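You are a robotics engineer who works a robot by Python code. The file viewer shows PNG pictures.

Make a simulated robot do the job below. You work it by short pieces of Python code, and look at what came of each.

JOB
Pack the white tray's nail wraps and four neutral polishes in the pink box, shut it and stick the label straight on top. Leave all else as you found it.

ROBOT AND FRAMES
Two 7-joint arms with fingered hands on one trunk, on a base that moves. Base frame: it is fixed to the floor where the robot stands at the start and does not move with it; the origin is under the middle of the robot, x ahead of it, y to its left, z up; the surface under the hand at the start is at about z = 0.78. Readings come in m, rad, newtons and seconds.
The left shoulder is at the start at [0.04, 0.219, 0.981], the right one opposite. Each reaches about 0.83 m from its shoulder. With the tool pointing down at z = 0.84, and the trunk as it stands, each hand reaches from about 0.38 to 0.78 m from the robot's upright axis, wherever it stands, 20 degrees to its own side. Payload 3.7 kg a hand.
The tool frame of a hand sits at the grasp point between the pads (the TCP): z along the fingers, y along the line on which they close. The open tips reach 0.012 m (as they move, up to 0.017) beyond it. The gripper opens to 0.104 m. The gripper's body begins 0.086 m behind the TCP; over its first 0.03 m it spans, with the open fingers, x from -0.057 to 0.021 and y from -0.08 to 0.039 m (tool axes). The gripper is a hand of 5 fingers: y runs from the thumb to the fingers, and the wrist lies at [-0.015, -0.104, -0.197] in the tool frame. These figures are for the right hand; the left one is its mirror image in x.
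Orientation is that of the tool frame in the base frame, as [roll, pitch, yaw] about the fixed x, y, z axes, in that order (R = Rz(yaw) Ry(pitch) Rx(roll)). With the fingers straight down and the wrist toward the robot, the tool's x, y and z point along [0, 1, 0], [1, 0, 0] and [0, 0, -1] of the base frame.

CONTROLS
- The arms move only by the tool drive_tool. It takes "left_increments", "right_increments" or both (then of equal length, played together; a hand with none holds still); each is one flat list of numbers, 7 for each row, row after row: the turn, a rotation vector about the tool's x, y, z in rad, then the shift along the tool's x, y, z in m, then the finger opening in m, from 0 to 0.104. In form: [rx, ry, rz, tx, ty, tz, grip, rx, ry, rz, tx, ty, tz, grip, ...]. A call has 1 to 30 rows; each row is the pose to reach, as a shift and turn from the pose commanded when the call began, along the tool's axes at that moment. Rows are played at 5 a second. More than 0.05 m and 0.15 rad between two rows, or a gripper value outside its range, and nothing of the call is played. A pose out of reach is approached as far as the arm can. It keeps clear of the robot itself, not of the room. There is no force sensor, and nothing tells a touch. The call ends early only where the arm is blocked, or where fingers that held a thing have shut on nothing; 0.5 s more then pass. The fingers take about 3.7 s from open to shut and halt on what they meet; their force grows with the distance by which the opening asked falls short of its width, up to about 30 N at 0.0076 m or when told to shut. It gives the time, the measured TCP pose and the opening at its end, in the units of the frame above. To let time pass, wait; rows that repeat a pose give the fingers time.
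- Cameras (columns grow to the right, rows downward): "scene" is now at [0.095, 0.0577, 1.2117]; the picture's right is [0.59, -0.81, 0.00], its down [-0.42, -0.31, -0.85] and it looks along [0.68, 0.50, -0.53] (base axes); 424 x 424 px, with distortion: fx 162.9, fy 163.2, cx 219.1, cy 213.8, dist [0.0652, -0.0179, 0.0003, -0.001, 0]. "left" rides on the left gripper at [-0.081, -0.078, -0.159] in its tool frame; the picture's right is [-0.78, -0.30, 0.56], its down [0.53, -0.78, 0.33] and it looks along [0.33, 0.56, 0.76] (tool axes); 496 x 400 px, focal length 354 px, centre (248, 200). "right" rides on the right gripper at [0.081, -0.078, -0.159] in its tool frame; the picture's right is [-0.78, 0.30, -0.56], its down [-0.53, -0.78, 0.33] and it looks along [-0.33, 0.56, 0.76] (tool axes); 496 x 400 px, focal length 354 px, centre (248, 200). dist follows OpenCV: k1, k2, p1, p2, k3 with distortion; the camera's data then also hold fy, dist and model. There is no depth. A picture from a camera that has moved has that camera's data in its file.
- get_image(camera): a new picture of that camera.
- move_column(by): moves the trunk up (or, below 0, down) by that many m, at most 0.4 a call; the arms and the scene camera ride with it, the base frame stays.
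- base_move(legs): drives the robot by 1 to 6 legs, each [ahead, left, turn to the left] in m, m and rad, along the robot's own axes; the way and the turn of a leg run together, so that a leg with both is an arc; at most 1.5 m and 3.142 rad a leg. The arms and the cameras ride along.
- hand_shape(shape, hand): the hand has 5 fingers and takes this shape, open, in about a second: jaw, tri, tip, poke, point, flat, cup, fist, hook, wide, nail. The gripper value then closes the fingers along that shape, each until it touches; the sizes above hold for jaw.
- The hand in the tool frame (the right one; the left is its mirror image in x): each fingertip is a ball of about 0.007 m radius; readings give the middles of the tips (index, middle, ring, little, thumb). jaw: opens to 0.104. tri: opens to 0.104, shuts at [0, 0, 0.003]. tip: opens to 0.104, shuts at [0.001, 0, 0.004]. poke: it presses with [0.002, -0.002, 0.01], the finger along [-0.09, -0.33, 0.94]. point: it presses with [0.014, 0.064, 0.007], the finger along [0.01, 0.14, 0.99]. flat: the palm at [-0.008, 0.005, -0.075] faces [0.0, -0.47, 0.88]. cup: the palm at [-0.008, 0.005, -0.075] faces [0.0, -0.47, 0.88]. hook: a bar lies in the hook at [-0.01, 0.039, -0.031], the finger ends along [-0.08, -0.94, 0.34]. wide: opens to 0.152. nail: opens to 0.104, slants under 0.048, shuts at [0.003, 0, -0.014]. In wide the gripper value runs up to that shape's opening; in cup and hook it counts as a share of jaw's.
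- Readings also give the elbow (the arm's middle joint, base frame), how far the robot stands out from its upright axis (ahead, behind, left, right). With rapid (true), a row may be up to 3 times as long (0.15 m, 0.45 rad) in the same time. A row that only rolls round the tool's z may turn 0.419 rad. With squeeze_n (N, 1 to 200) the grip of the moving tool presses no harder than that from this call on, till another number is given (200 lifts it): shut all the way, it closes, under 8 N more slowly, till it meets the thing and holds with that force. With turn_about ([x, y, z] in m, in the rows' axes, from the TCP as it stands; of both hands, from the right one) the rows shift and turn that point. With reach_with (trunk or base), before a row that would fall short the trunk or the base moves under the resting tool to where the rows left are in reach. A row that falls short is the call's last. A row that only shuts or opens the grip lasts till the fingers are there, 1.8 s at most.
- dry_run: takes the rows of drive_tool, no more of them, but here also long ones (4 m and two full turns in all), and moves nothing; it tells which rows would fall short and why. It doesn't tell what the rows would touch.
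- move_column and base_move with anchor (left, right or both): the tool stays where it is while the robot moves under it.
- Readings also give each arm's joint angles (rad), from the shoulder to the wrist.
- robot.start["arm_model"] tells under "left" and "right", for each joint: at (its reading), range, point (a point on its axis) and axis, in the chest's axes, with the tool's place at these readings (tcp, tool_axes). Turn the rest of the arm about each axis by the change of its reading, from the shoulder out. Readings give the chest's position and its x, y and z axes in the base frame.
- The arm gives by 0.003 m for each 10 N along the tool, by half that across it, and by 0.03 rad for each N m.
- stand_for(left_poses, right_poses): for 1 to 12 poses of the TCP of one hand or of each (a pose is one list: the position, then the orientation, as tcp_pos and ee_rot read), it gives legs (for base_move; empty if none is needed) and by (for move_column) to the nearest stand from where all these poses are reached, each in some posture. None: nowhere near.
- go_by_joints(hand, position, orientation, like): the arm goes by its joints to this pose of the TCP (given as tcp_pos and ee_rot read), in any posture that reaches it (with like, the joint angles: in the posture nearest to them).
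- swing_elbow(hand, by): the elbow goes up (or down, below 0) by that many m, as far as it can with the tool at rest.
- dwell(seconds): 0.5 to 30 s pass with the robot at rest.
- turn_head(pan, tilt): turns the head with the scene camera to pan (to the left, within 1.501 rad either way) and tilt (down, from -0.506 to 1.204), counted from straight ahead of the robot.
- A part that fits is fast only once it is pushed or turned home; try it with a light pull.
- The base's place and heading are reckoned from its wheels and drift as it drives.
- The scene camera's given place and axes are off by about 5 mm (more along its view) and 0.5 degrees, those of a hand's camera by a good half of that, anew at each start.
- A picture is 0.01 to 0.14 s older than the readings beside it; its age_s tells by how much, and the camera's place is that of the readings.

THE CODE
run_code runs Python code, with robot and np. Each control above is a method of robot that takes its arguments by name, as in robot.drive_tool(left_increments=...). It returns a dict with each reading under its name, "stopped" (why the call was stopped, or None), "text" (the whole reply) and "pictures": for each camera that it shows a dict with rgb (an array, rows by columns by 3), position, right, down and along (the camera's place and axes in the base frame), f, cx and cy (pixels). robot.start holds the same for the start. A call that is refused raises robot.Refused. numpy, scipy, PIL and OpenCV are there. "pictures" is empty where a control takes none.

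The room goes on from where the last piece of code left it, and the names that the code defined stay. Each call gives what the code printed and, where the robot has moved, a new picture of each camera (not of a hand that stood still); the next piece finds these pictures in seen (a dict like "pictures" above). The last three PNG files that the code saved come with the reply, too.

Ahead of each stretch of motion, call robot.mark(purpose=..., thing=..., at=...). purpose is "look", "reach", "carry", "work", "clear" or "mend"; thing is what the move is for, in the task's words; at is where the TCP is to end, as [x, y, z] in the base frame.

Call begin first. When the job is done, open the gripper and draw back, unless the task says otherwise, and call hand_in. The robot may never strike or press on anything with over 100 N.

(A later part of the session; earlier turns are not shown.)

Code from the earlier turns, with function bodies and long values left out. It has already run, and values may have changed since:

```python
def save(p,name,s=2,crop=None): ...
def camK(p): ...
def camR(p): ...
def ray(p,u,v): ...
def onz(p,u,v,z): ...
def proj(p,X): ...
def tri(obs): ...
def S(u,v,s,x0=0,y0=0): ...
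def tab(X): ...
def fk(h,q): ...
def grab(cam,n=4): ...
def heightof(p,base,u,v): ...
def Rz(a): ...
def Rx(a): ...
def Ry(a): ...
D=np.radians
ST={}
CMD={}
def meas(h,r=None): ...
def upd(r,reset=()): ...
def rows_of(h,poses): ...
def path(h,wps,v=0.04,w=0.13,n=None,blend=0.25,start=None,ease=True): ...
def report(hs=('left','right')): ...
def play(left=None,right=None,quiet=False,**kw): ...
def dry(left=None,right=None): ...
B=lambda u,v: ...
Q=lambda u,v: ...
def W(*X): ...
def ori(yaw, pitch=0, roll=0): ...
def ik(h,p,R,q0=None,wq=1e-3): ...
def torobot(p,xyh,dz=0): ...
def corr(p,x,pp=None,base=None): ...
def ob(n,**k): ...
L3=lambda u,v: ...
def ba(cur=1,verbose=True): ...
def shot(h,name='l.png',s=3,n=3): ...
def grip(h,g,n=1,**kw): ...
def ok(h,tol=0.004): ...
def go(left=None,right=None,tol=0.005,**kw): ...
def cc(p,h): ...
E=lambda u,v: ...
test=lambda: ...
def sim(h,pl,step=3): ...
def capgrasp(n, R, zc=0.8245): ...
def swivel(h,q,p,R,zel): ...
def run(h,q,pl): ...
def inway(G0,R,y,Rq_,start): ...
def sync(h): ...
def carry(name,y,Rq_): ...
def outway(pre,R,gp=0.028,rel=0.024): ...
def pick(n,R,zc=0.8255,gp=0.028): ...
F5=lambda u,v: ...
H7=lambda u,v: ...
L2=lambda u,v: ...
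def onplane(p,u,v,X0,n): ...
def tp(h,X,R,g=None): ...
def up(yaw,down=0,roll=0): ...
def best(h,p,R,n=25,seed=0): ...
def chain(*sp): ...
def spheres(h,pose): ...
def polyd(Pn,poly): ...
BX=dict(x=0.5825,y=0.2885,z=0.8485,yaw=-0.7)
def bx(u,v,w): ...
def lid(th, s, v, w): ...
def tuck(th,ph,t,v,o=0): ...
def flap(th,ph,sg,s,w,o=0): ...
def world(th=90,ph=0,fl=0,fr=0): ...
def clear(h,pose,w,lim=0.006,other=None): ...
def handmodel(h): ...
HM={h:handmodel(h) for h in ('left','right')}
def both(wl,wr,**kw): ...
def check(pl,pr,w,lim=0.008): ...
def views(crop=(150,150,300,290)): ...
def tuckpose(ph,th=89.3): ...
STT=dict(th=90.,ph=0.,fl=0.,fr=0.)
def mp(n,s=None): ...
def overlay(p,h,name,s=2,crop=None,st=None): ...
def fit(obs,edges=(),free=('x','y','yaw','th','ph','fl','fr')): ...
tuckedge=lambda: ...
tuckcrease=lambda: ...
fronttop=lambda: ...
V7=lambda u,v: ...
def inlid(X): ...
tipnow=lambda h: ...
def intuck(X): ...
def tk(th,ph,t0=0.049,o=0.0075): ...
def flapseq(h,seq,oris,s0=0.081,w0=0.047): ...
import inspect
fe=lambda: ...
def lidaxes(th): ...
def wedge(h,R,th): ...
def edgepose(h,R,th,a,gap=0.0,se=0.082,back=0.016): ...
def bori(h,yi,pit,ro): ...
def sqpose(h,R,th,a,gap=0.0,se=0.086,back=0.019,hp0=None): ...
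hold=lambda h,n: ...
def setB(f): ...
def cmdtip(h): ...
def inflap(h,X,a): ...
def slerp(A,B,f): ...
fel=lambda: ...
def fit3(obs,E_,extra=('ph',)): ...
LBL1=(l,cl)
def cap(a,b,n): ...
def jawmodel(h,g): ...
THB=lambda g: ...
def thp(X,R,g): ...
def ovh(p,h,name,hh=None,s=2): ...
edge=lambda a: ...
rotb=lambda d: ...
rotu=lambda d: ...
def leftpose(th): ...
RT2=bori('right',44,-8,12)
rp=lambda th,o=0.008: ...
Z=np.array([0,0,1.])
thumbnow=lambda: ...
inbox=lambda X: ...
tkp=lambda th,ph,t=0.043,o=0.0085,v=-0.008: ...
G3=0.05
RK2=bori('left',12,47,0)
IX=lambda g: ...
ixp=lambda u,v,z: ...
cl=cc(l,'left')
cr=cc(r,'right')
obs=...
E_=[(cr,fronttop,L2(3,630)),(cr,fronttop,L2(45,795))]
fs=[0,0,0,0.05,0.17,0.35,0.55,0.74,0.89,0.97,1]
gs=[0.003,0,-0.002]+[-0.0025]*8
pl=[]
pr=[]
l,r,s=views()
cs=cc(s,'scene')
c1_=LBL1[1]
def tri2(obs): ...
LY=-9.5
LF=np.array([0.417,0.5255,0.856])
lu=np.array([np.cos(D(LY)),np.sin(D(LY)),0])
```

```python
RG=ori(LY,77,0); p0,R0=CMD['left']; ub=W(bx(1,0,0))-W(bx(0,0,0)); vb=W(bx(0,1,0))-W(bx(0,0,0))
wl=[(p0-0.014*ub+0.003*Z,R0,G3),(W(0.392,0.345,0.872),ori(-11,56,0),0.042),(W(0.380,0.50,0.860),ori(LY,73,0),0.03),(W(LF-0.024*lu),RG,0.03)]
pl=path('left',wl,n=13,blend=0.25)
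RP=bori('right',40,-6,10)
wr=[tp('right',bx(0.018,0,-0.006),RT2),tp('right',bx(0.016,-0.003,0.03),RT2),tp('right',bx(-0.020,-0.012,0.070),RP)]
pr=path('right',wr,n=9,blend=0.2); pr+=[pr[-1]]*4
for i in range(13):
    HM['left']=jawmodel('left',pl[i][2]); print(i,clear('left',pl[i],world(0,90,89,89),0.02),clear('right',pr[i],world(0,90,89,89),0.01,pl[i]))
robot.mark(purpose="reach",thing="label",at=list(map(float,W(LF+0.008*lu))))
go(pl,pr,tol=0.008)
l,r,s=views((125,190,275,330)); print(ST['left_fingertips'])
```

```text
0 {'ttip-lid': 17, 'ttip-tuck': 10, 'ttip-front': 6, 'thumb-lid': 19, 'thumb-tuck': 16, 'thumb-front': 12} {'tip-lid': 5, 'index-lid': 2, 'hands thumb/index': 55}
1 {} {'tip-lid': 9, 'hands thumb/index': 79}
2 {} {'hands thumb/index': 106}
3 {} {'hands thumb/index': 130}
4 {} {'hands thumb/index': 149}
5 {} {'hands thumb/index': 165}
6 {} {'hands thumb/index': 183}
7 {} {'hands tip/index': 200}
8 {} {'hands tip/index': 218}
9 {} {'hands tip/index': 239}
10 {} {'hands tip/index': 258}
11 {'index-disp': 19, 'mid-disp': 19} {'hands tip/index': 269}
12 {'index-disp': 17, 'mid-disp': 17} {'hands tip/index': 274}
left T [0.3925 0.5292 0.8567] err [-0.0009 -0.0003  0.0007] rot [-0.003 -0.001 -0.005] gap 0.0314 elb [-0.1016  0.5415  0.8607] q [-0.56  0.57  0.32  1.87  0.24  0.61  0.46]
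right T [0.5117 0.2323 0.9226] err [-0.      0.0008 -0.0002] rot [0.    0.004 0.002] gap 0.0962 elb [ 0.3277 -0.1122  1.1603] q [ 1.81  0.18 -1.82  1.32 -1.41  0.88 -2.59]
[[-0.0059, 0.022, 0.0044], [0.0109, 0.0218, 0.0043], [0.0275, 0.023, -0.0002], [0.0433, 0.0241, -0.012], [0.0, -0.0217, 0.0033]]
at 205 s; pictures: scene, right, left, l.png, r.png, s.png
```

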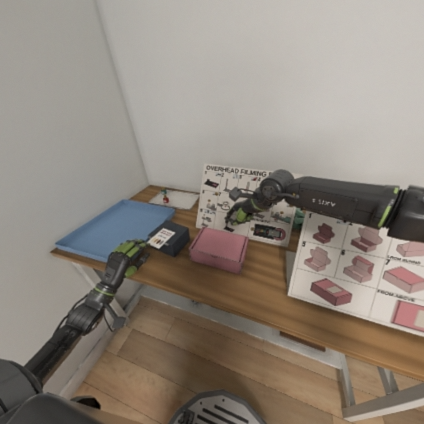

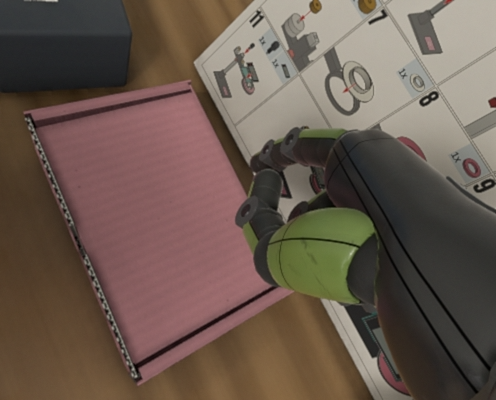

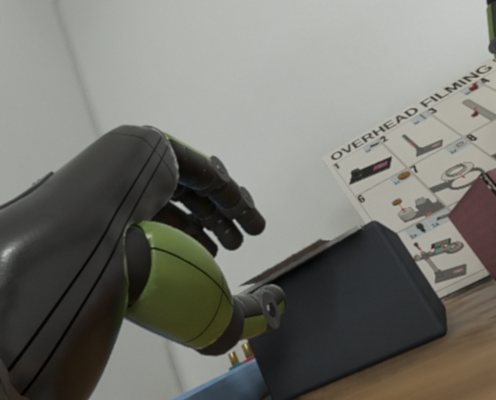

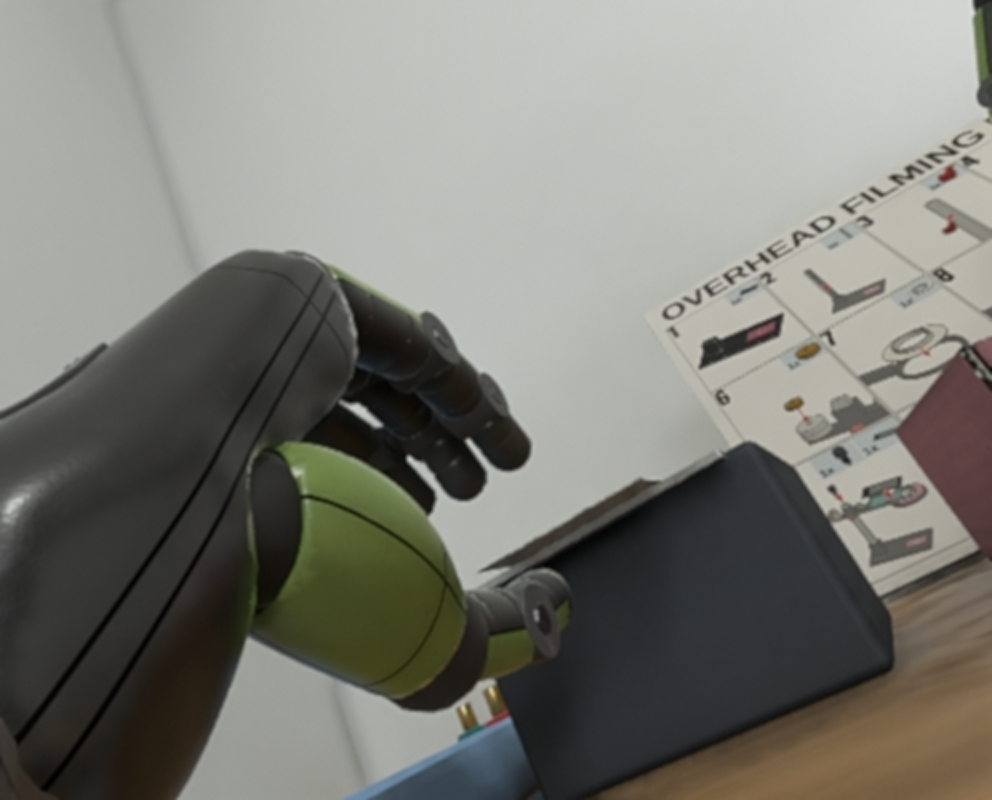

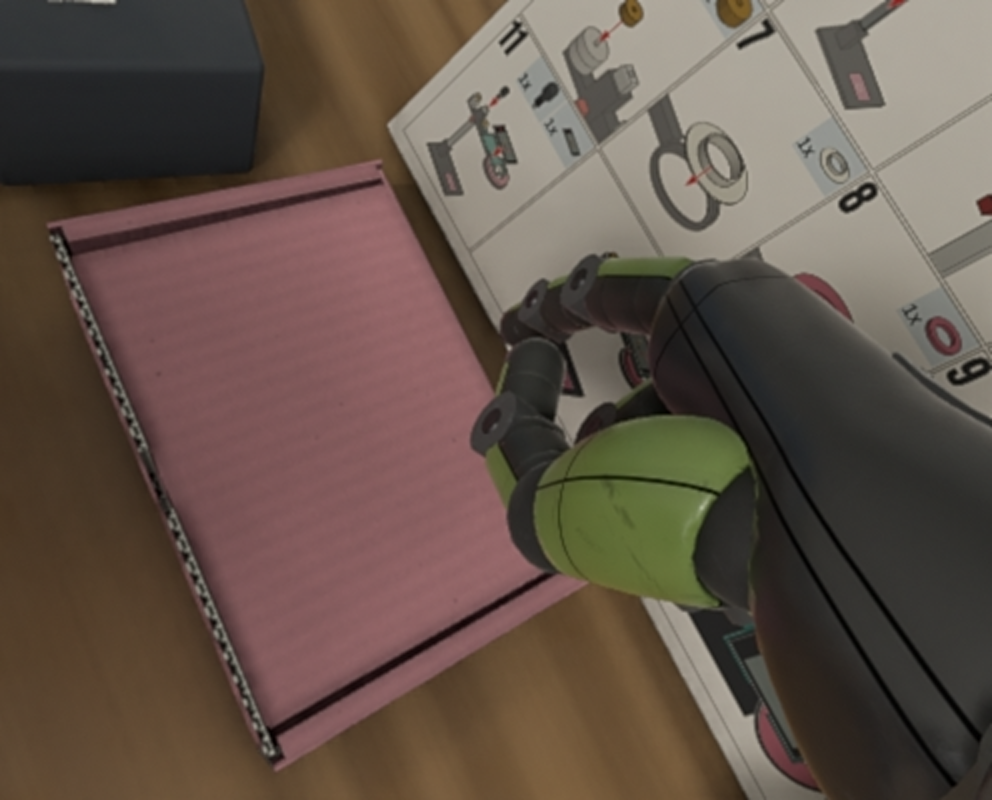

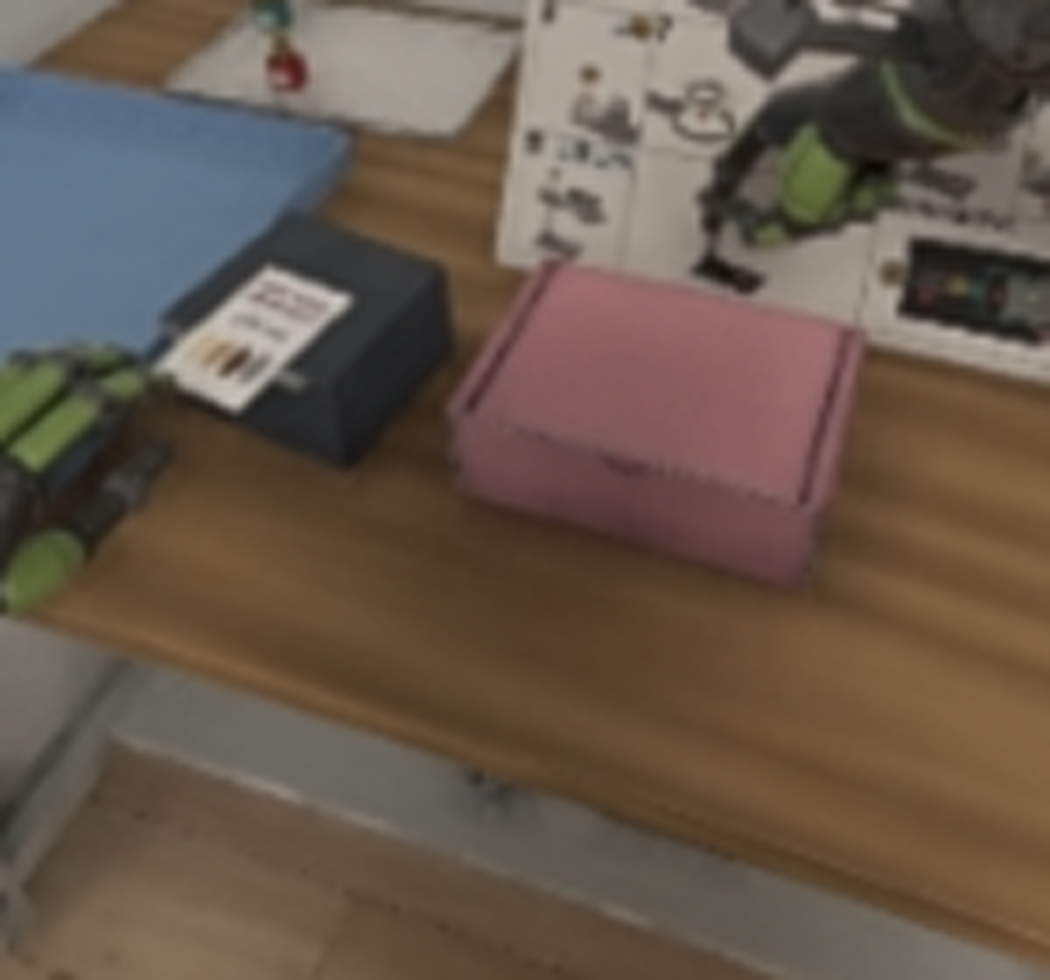

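```python
cl=cc(l,'left'); cr=cc(r,'right'); cs=cc(s,'scene'); RBOX=(r,cr)
V8=lambda u,v:np.array([125+(u+.5)/7-.5,190+(v+.5)/7-.5])
print('FR',tri2([(c1_,L2(682,717)),(cs,V8(236,412)),(cl,L2(640,478))]))
print('FL',tri2([(cs,V8(157,365)),(cl,L2(477,571))]))
print('FR',tri2([(c1_,L2(682,717)),(cl,L2(640,478))]))
print('bar R',tri2([(c1_,L2(653,605)),(cl,L2(720,450))]))
obs=[(cr,'FtL',L2(46,224)),(cr,'FtR',L2(275,770)),(cr,'BtL',L2(382,160)),
     (cs,'FtL',V8(447,407)),(cs,'FbR',V8(806,590)),(cs,'BtR',V8(866,335)),(cs,'FbL',V8(458,487))]
BX['z']=0.8485; fit(obs,[],free=('x','y','yaw')); fit(obs,[],free=('x','y','z','yaw'))
for n,uv in (('FtL',L2(46,224)),('FtR',L2(275,770)),('BtL',L2(382,160)),('edgeR',L2(583,586)),('back',L2(490,385))): print(n,tab(onz(cr,*uv,0.8515)))
```

```text
FR (array([0.4126, 0.4961, 0.8538]), [0.0012, 0.0012, 0.0002])
FL (array([0.4274, 0.5552, 0.8549]), [0.0008, 0.0008])
FR (array([0.4137, 0.4959, 0.8542]), [0.0003, 0.0003])
bar R (array([0.4342, 0.4722, 0.8543]), [0.0001, 0.0001])
{'x': 0.5749, 'y': 0.2953, 'yaw': -1.7981} res [ 1.1 -0.3 -0.  -0.1 -2.1  1.7 -0.5 -0.2 -0.4 -0.3 -0.6 -1.2 -0.1  0.1]
{'x': 0.5748, 'y': 0.295, 'z': 0.8498, 'yaw': -1.8089} res [ 0.8 -1.   0.2  0.5 -1.7  1.1 -0.5 -0.4 -0.4 -0.4 -0.6 -1.4 -0.  -0.1]
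FtL [0.4477 0.3972 0.8515]
FtR [0.4422 0.2002 0.8515]
BtL [0.5782 0.3934 0.8515]
edgeR [0.5664 0.1959 0.8515]
back [0.5724 0.2834 0.8515]
at 205 s; pictures: none, as the robot has not moved
```

```python
LF=np.array([0.418,0.5255,0.8550]); RG=ori(LY,79,0); PG=W(LF+0.008*lu)
pl=path('left',[(PG,RG,0.016)],n=5)
pl+=[(PG,RG,0.0)]
go(pl,tol=0.008,squeeze_n=12)
l,r,s=views((125,190,275,330)); print(ST['left_fingertips'])
```

```text
left T [0.4251 0.5252 0.8547] err [-0.0008  0.001  -0.0003] rot [ 0.001  0.003 -0.002] gap 0.0001 elb [-0.0715  0.5403  0.8409] q [-0.43  0.57  0.24  1.79  0.22  0.61  0.44]
[[-0.006, 0.0063, 0.0044], [0.011, 0.0072, 0.0034], [0.0274, 0.0062, 0.0019], [0.0433, 0.0041, -0.0122], [0.0002, -0.0048, 0.0031]]
at 208 s; pictures: scene, left, l.png, r.png, s.png
```

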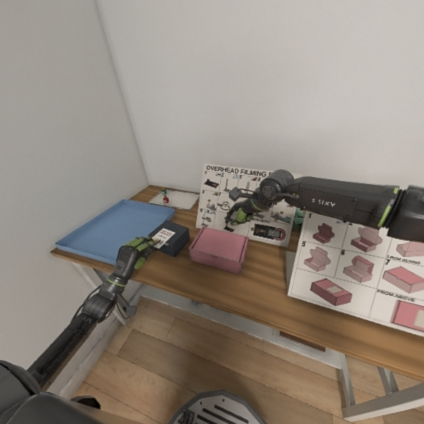

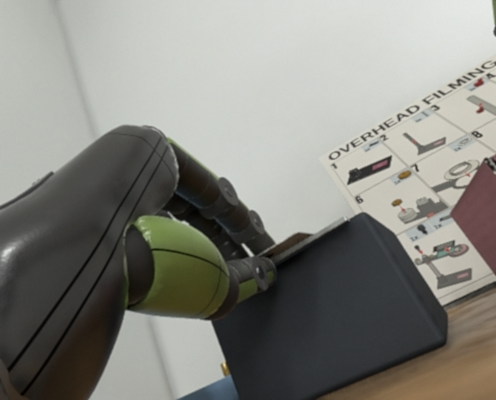

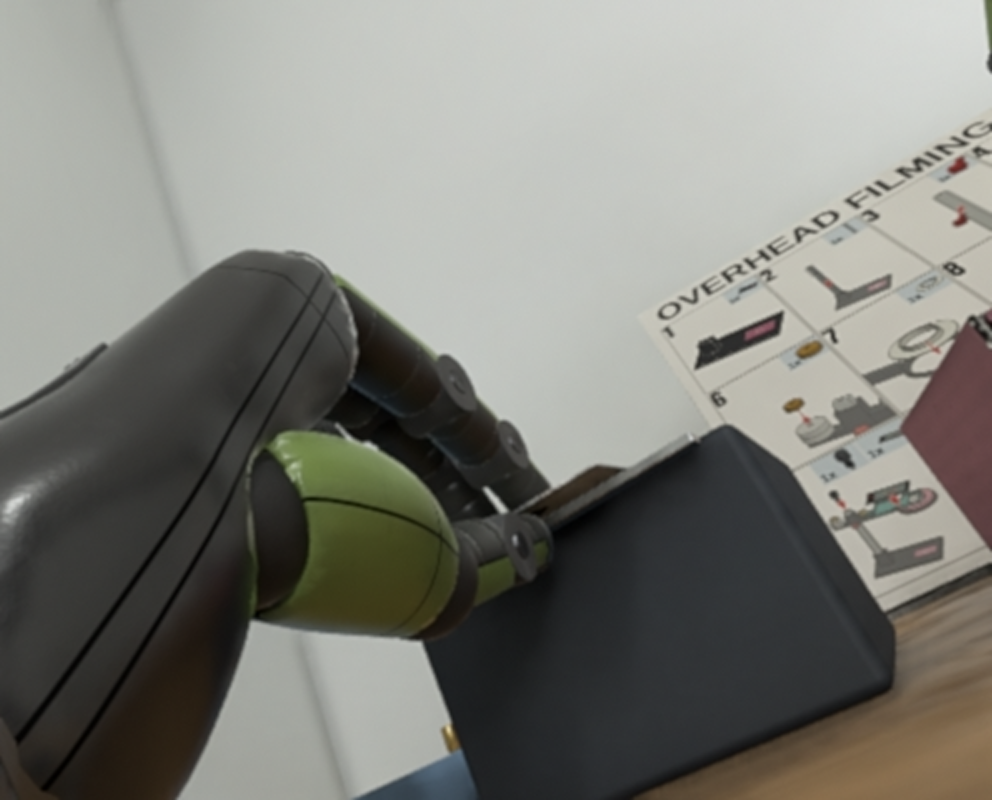

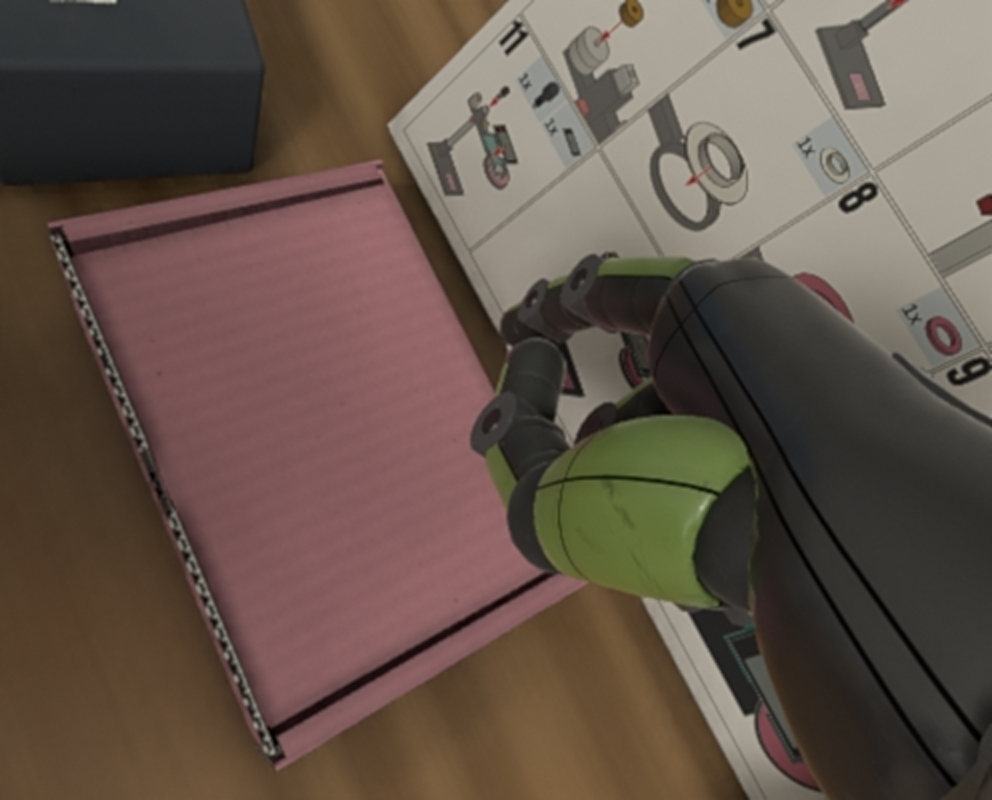

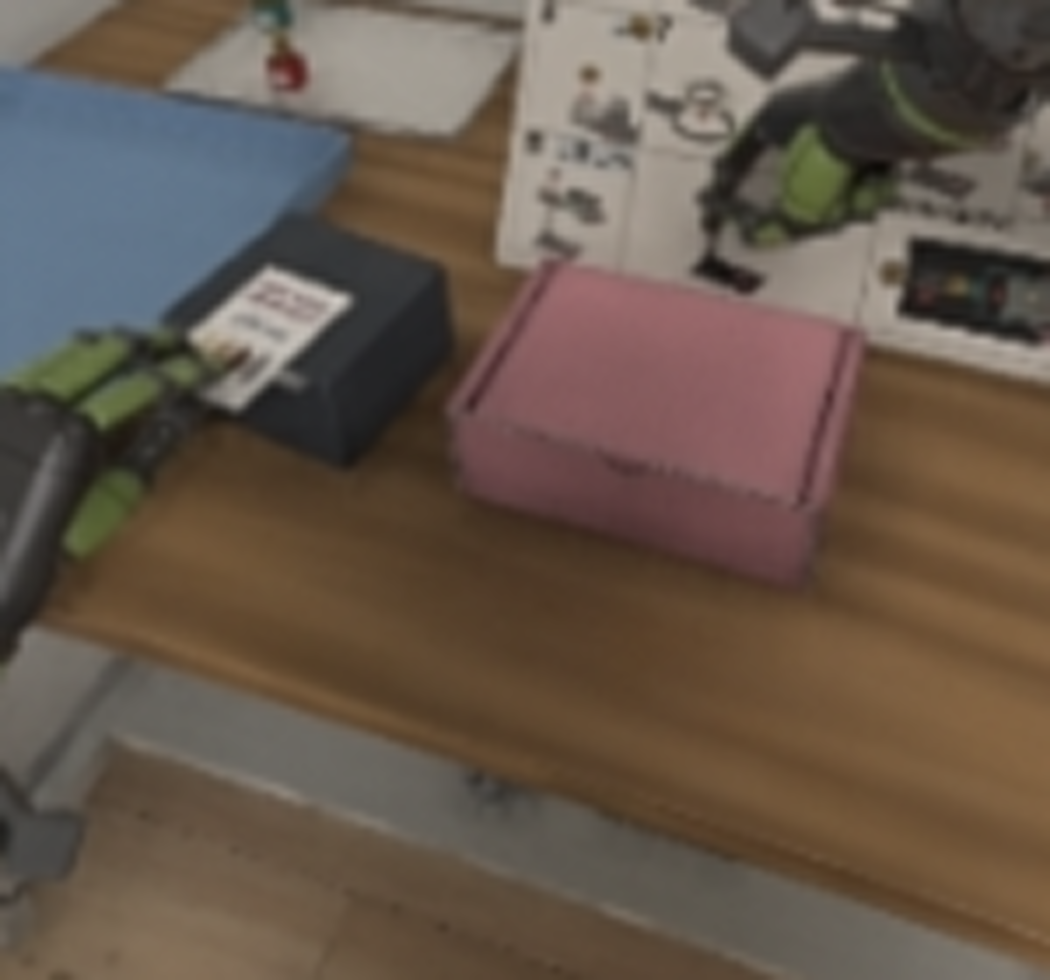

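```python
RL=ori(LY,74,0)
pl=path('left',[(W(LF-0.012*lu+[0,0,0.034]),RL,0.0)],n=7)
robot.mark(purpose="carry",thing="label",at=list(map(float,W(bx(-0.098,0,0.024)))))
go(pl,tol=0.012)
l,r,s=views((125,190,275,330)); print(ST['left_fingertips'])
```

```text
left T [0.4053 0.5291 0.8892] err [-0.0009  0.0017  0.0002] rot [ 0.    -0.    -0.003] gap 0.0001 elb [-0.0988  0.5564  0.8682] q [-0.57  0.62  0.37  1.98  0.26  0.44  0.48]
[[-0.006, 0.0063, 0.0044], [0.011, 0.0072, 0.0034], [0.0273, 0.0033, -0.0003], [0.0426, 0.0031, -0.0122], [0.0006, -0.0044, 0.0017]]
at 209 s; pictures: scene, left, l.png, r.png, s.png
```

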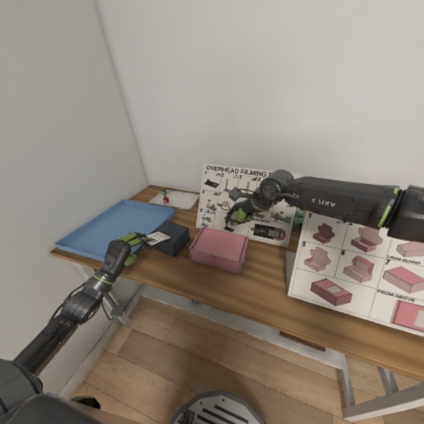

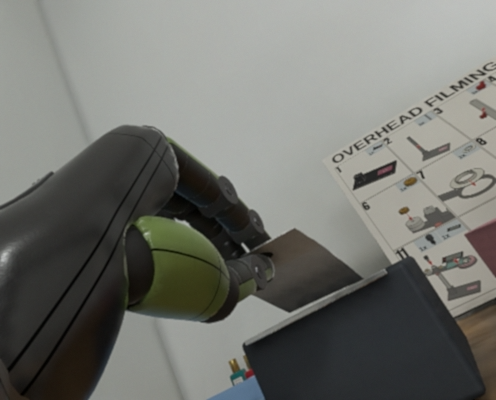

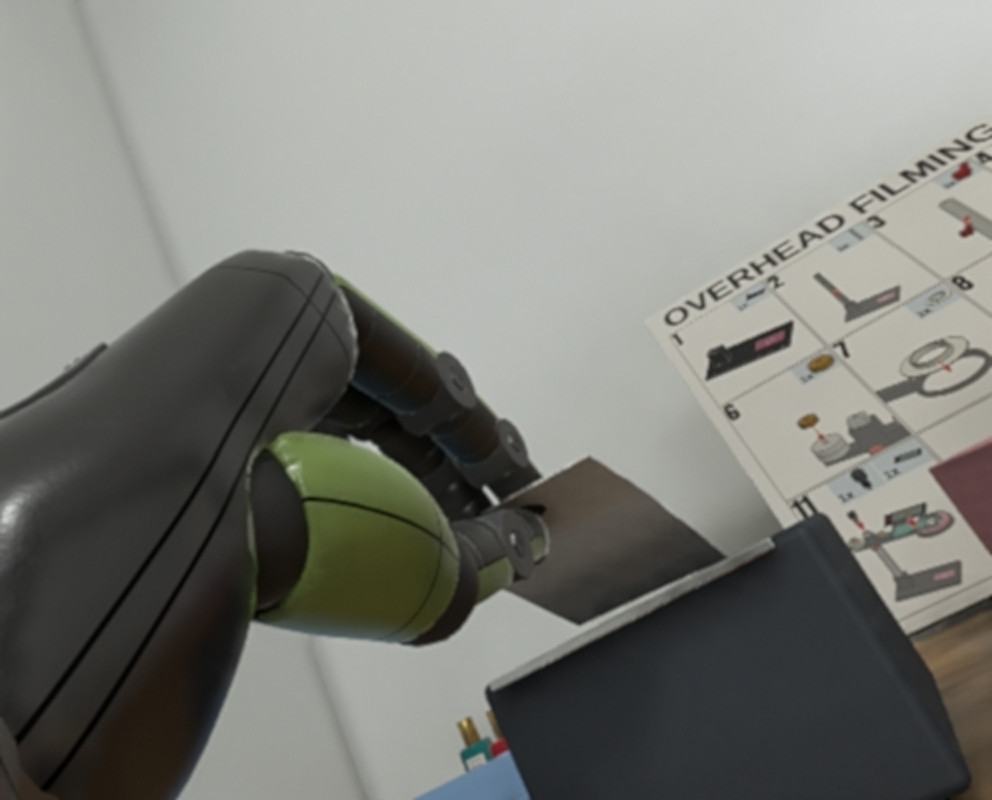

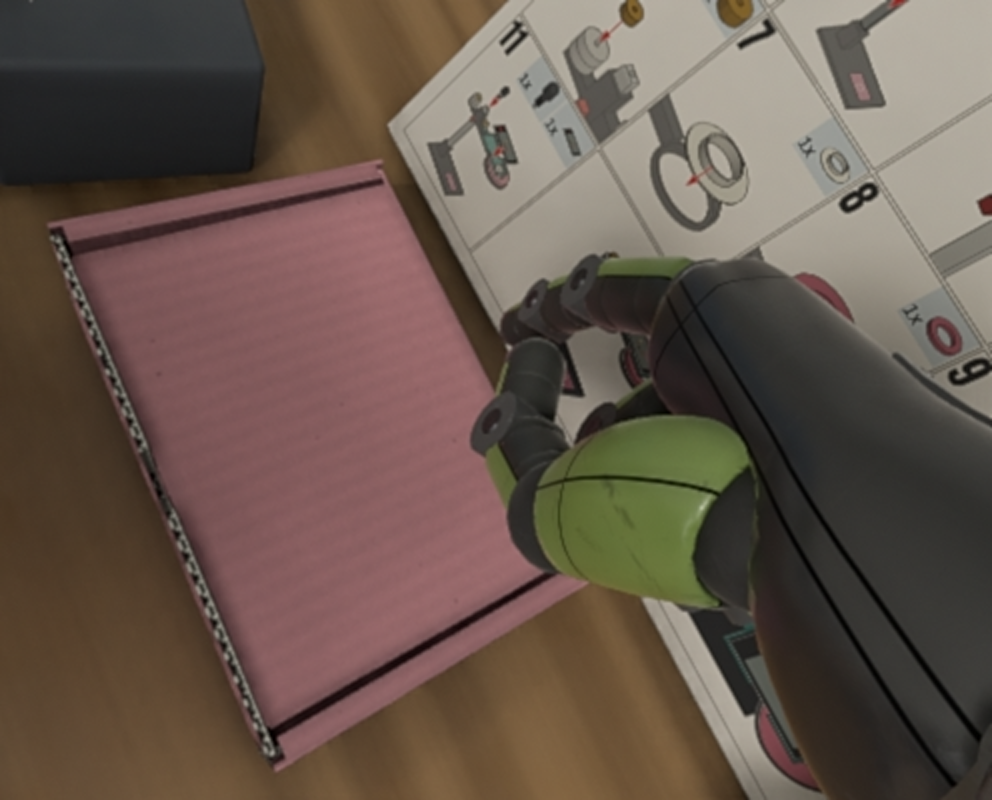

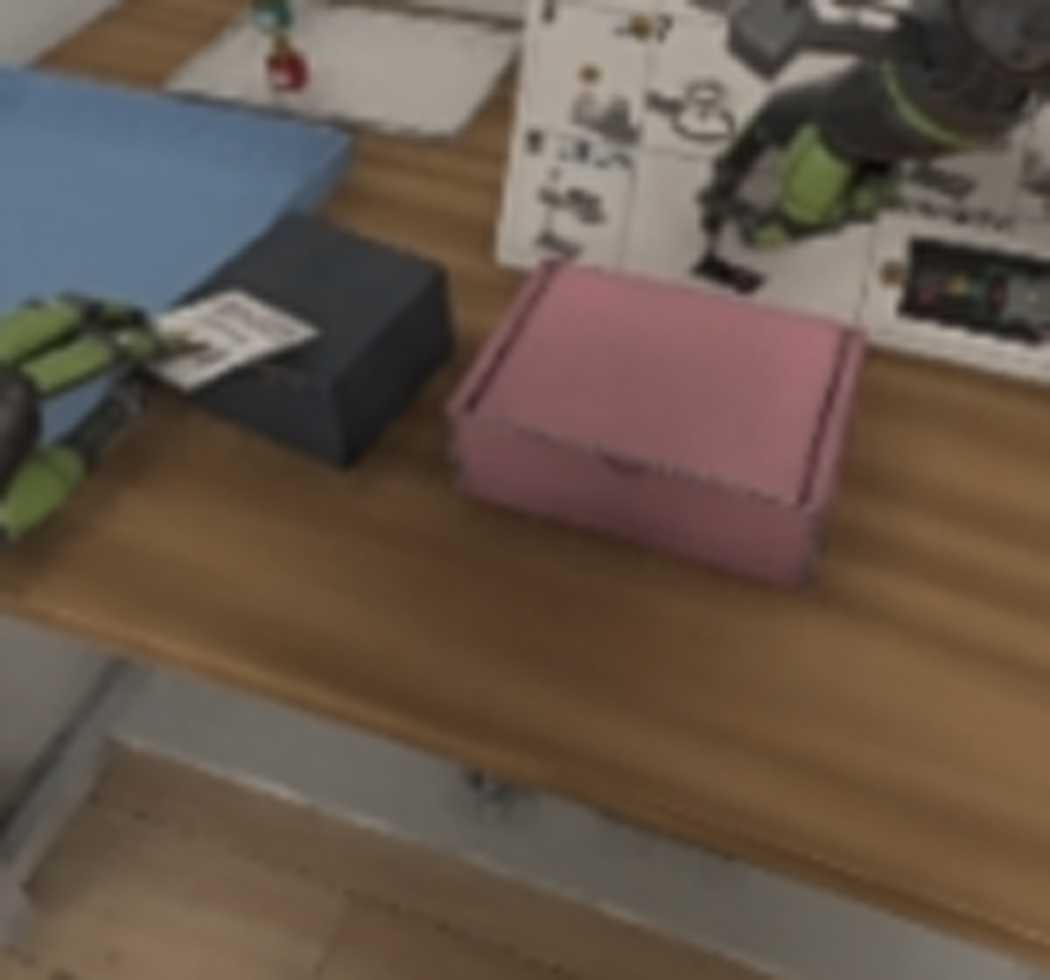

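```python
cl=cc(l,'left'); cs=cc(s,'scene')
print('FR',tri2([(cs,V8(187,391)),(cl,L2(589,456))]))
def online(c,uv,c2,a,b):
    o,d=ray(c,*uv); o2,da=ray(c2,*a); _,db=ray(c2,*b); n=np.cross(da,db); return tab(o+d*((o2-o)@n)/(d@n))
print('BR',online(cs,V8(320,333),cl,L2(645,493),L2(724,557)))
print('BL',online(cs,V8(233,290),cl,L2(515,592),L2(580,622)))
for z in (0.854,0.86,0.865): print(z,proj(cl,onz(cs,*V8(320,333),z))*2,proj(cl,onz(cs,*V8(233,290),z))*2,tab(onz(cs,*V8(320,333),z)),tab(onz(cs,*V8(233,290),z)))
save(l,'l.png',6,(220,200,400,340))
```

```text
FR (array([0.3902, 0.4999, 0.8903]), [0.0002, 0.0002])
BR [0.4737 0.4848 0.8539]
BL [0.4834 0.5439 0.8621]
0.854 [[728.9505 560.6683]] [[566.639  643.4197]] [0.4736 0.4848 0.854 ] [0.4906 0.5507 0.854 ]
0.86 [[730.391  537.9309]] [[567.6403 623.2355]] [0.4685 0.4807 0.86  ] [0.4853 0.5457 0.86  ]
0.865 [[731.6256 518.4415]] [[568.4981 605.9413]] [0.4643 0.4772 0.865 ] [0.4808 0.5415 0.865 ]
at 209 s; pictures: l.png
```

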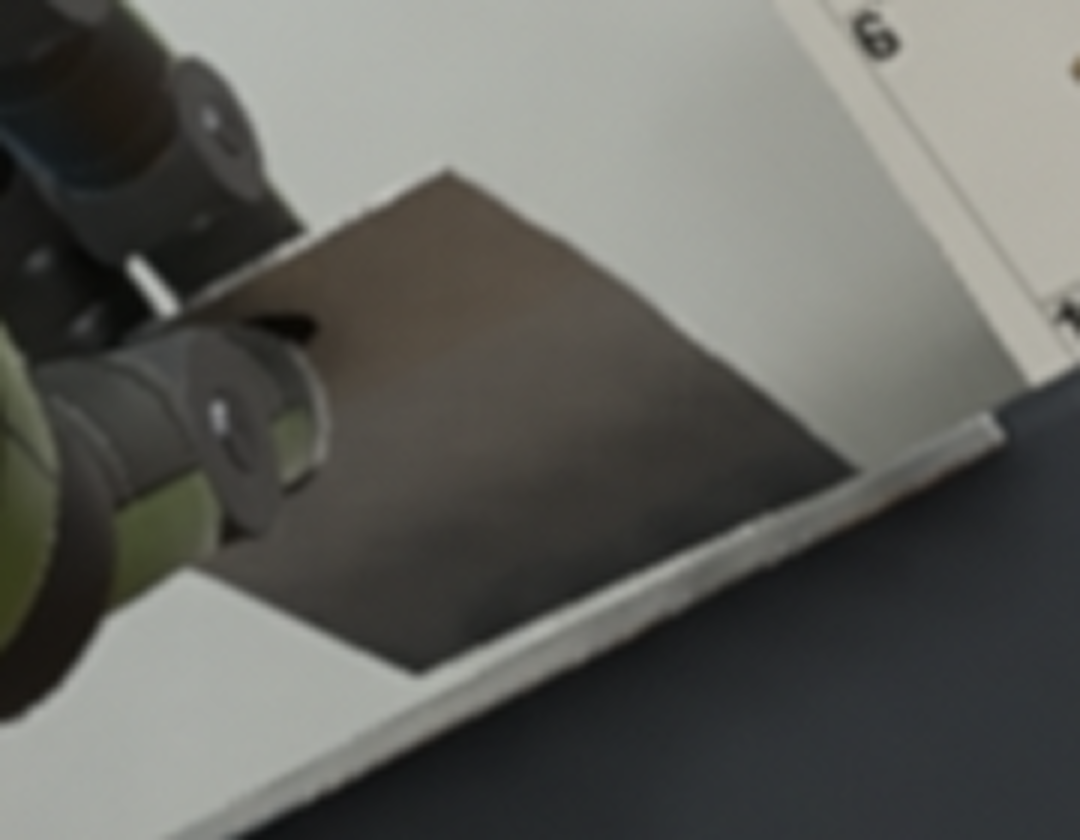

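```python
BX['z']=0.8485
RL2=ori(BX['yaw'],76,0)
pl=path('left',[(W(0.408,0.518,0.926),ori(LY+1,76,0),0.0),(W(bx(-0.108,0.0,0.080)),RL2,0.0)],n=11,blend=0.25)
HM['left']=jawmodel('left',0.0); check(pl,None,world(0,90,89,89),0.02)
go(pl,tol=0.008)
l,r,s=views((125,190,275,330)); print(ST['left_fingertips'])
```

```text
left T [0.4678 0.3002 0.9281] err [ 0.0009  0.0018 -0.0004] rot [-0.     0.001  0.003] gap 0.0001 elb [-0.0254  0.3332  0.777 ] q [-0.21 -0.1  -0.1   2.18 -0.12 -0.01 -0.01]
[[-0.006, 0.0063, 0.0044], [0.011, 0.0072, 0.0034], [0.0273, 0.0033, -0.0003], [0.0426, 0.0031, -0.0122], [0.0006, -0.0044, 0.0017]]
at 212 s; pictures: scene, left, l.png, r.png, s.png
```

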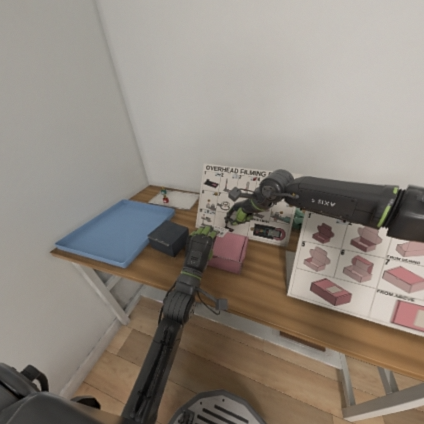

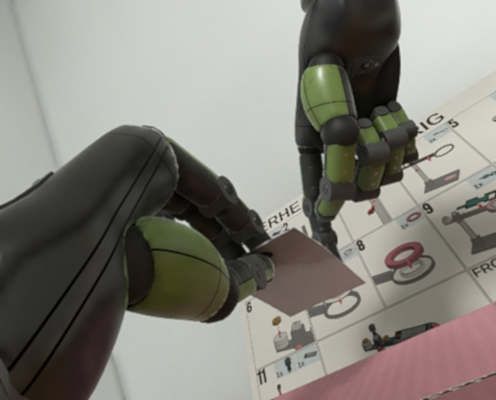

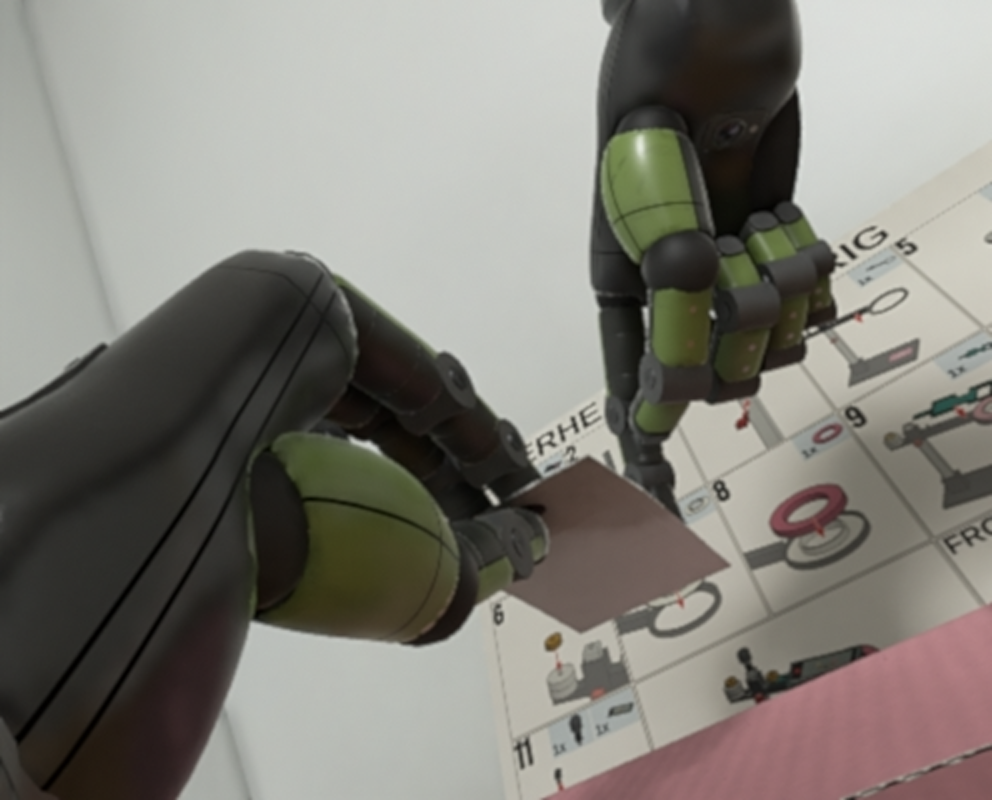

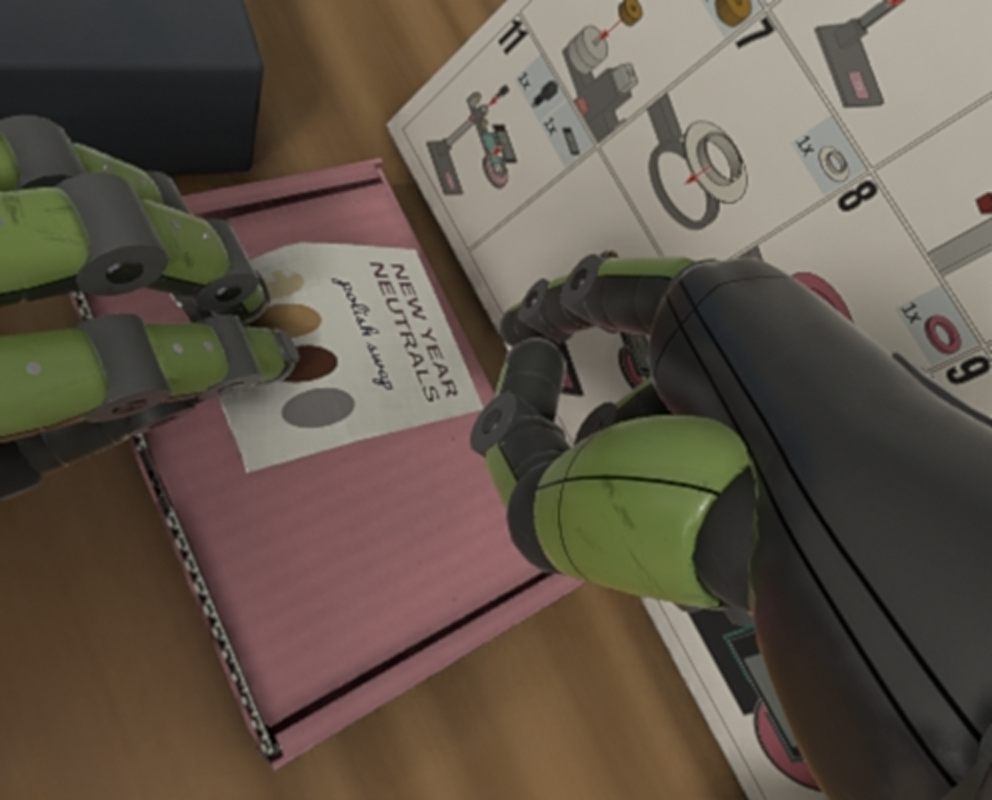

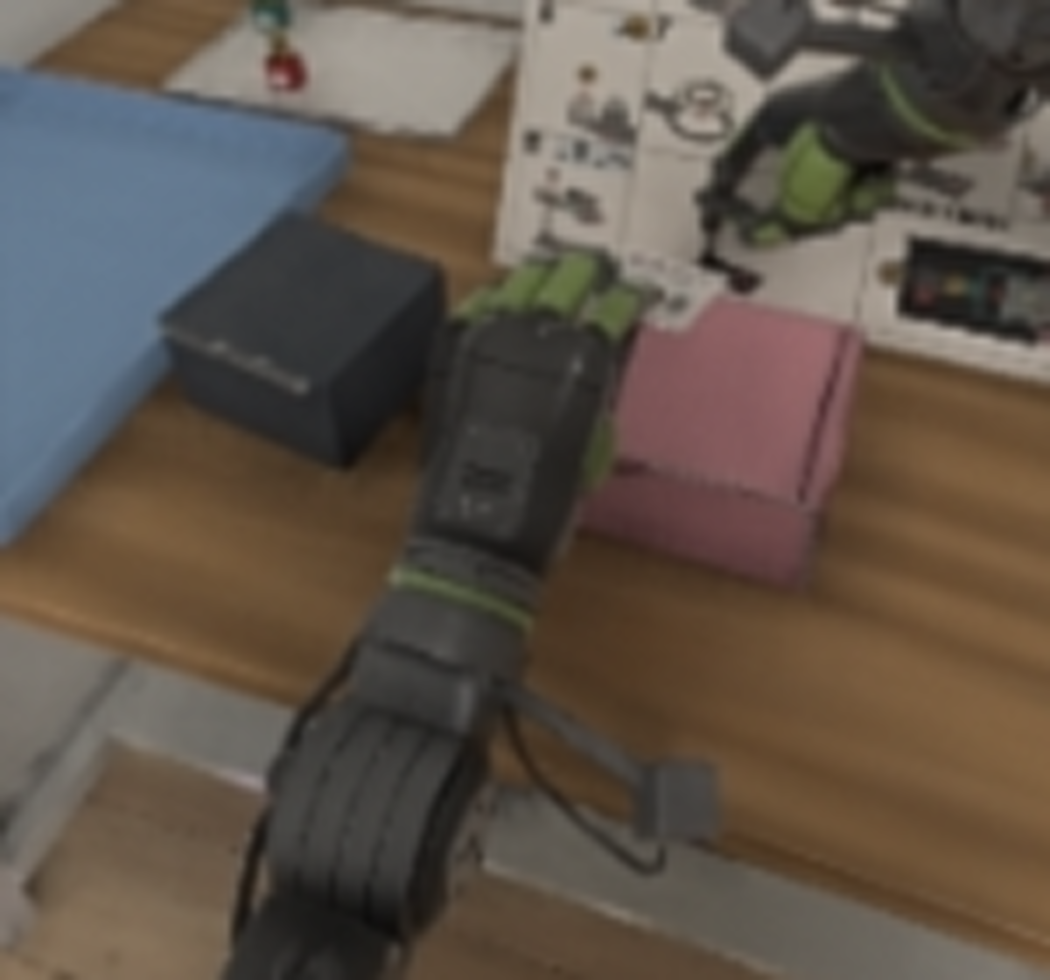

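```python
cl=cc(l,'left'); cr=cc(r,'right'); cs=cc(s,'scene')
C={}
for n,a,b in [('FR',(589,456),(246,472)),('BR',(729,565),(483,408)),('BL',(581,632),(416,251))]:
    X,e=tri2([(cl,L2(*a)),(cr,L2(*b))]); C[n]=inbox(X); print(n,C[n],e)
e1=C['BR']-C['FR']; e2=C['BL']-C['BR']
print('len',np.linalg.norm(e1),np.linalg.norm(e2),'angle',np.degrees(np.arccos(e1@e2/np.linalg.norm(e1)/np.linalg.norm(e2))))
print('long yaw',np.degrees(np.arctan2(e1[1],e1[0])),'slope',np.degrees(np.arcsin(e1[2]/np.linalg.norm(e1))),'short yaw',np.degrees(np.arctan2(-e2[0],e2[1])),'roll',np.degrees(np.arcsin(e2[2]/np.linalg.norm(e2))))
print(inbox(tab(meas('left')[0])),inbox(tipnow('right')))
save(r,'r.png',6,(90,100,260,250)); save(l,'l.png',6,(220,200,400,340))
```

```text
FR [-0.1154 -0.0271  0.0818] [0.002, 0.002]
BR [-0.0333 -0.0282  0.0466] [0.0018, 0.0018]
BL [-0.0305  0.0307  0.0496] [0.002, 0.002]
len 0.08941191650032931 0.05902273361992342 angle 89.38037167114943
long yaw -0.7430558436810795 slope -23.219975098077153 short yaw -2.662231931173746 roll 2.896564610893753
[-0.1072  0.0018  0.0796] [-0.0218 -0.0132  0.0703]
at 212 s; pictures: r.png, l.png
```

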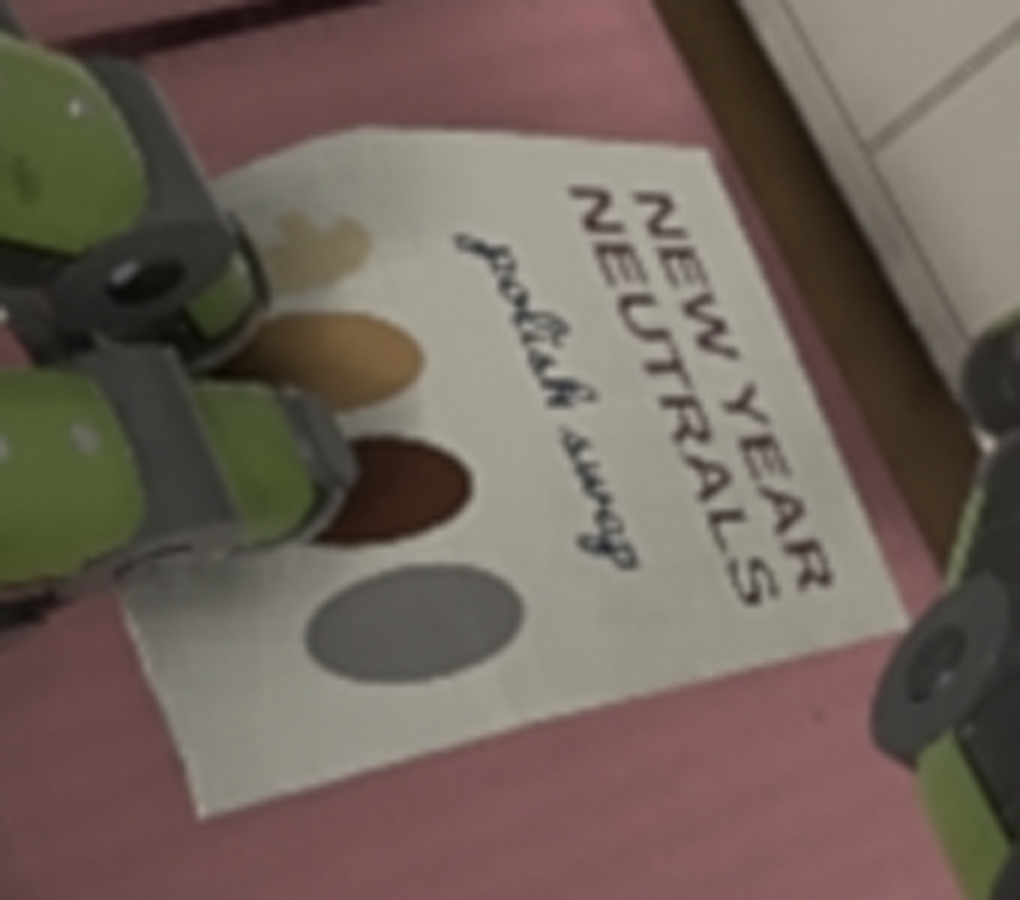

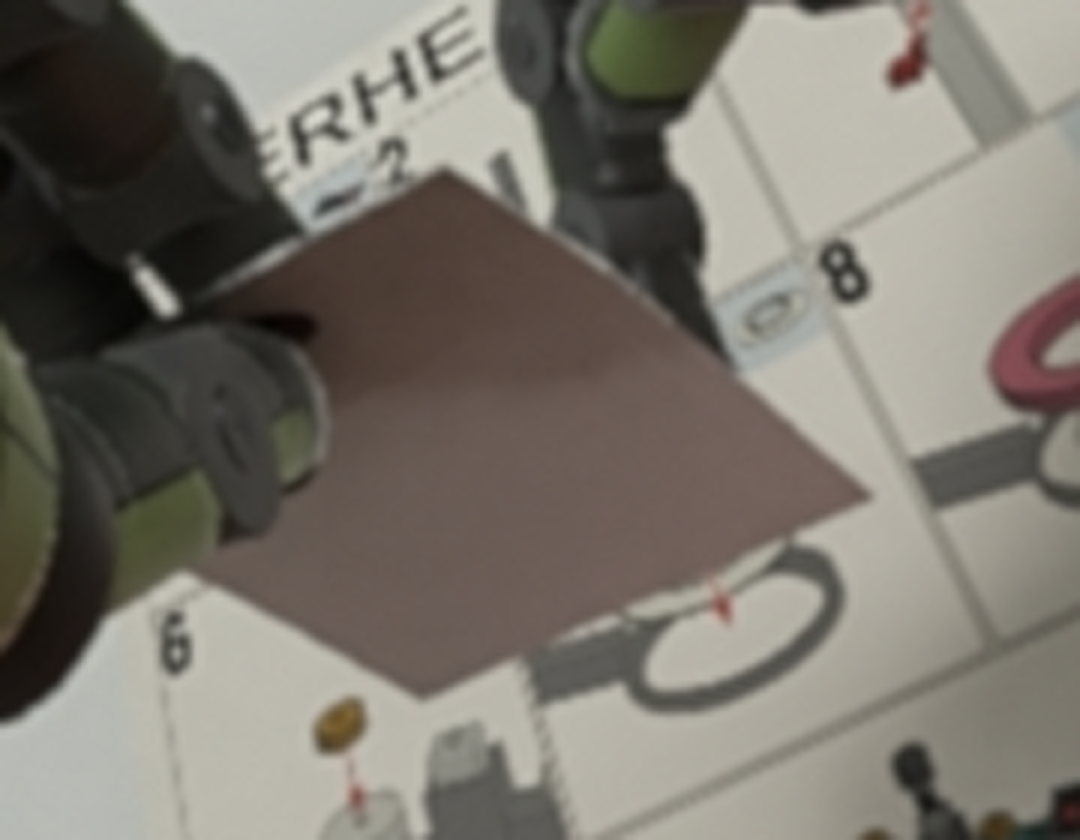

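```python
RL3=Rz(D(2.2))@rotu(-2.6)@rotb(-1)@RL2
pm,Rm_=meas('left'); far=Rm_.T@(W(bx(*(0.5*(C['BR']+C['BL']))))-pm); print(far)
lp=lambda z,u=-0.018,v=-0.002,R=None:(W(bx(u,v,z))-(RL3 if R is None else R)@far,RL3 if R is None else R,0.0)
pl=path('left',[lp(0.007)],n=6)
print(clear('left',lp(0.0),world(0,90,89,89),0.03),clear('right',CMD['right'],{},0.03,lp(0.0)))
go(pl,tol=0.008)
l,r,s=views((125,190,275,330))
```

```text
[-0.0008 -0.0123  0.0807]
{'mid-lid': 30, 'ttip-lid': 15, 'thumb-lid': 8, 'thumb-tuck': 8, 'thumb-front': 7, 'palm-table': 17} {'hands tip/index': 60}
left T [0.4812 0.2951 0.8891] err [-0.0009 -0.0003  0.0009] rot [-0.    -0.002  0.   ] gap 0.0001 elb [-0.0223  0.3094  0.7829] q [-0.2  -0.17 -0.08  2.04  0.    0.12 -0.15]
at 214 s; pictures: scene, left, l.png, r.png, s.png
```

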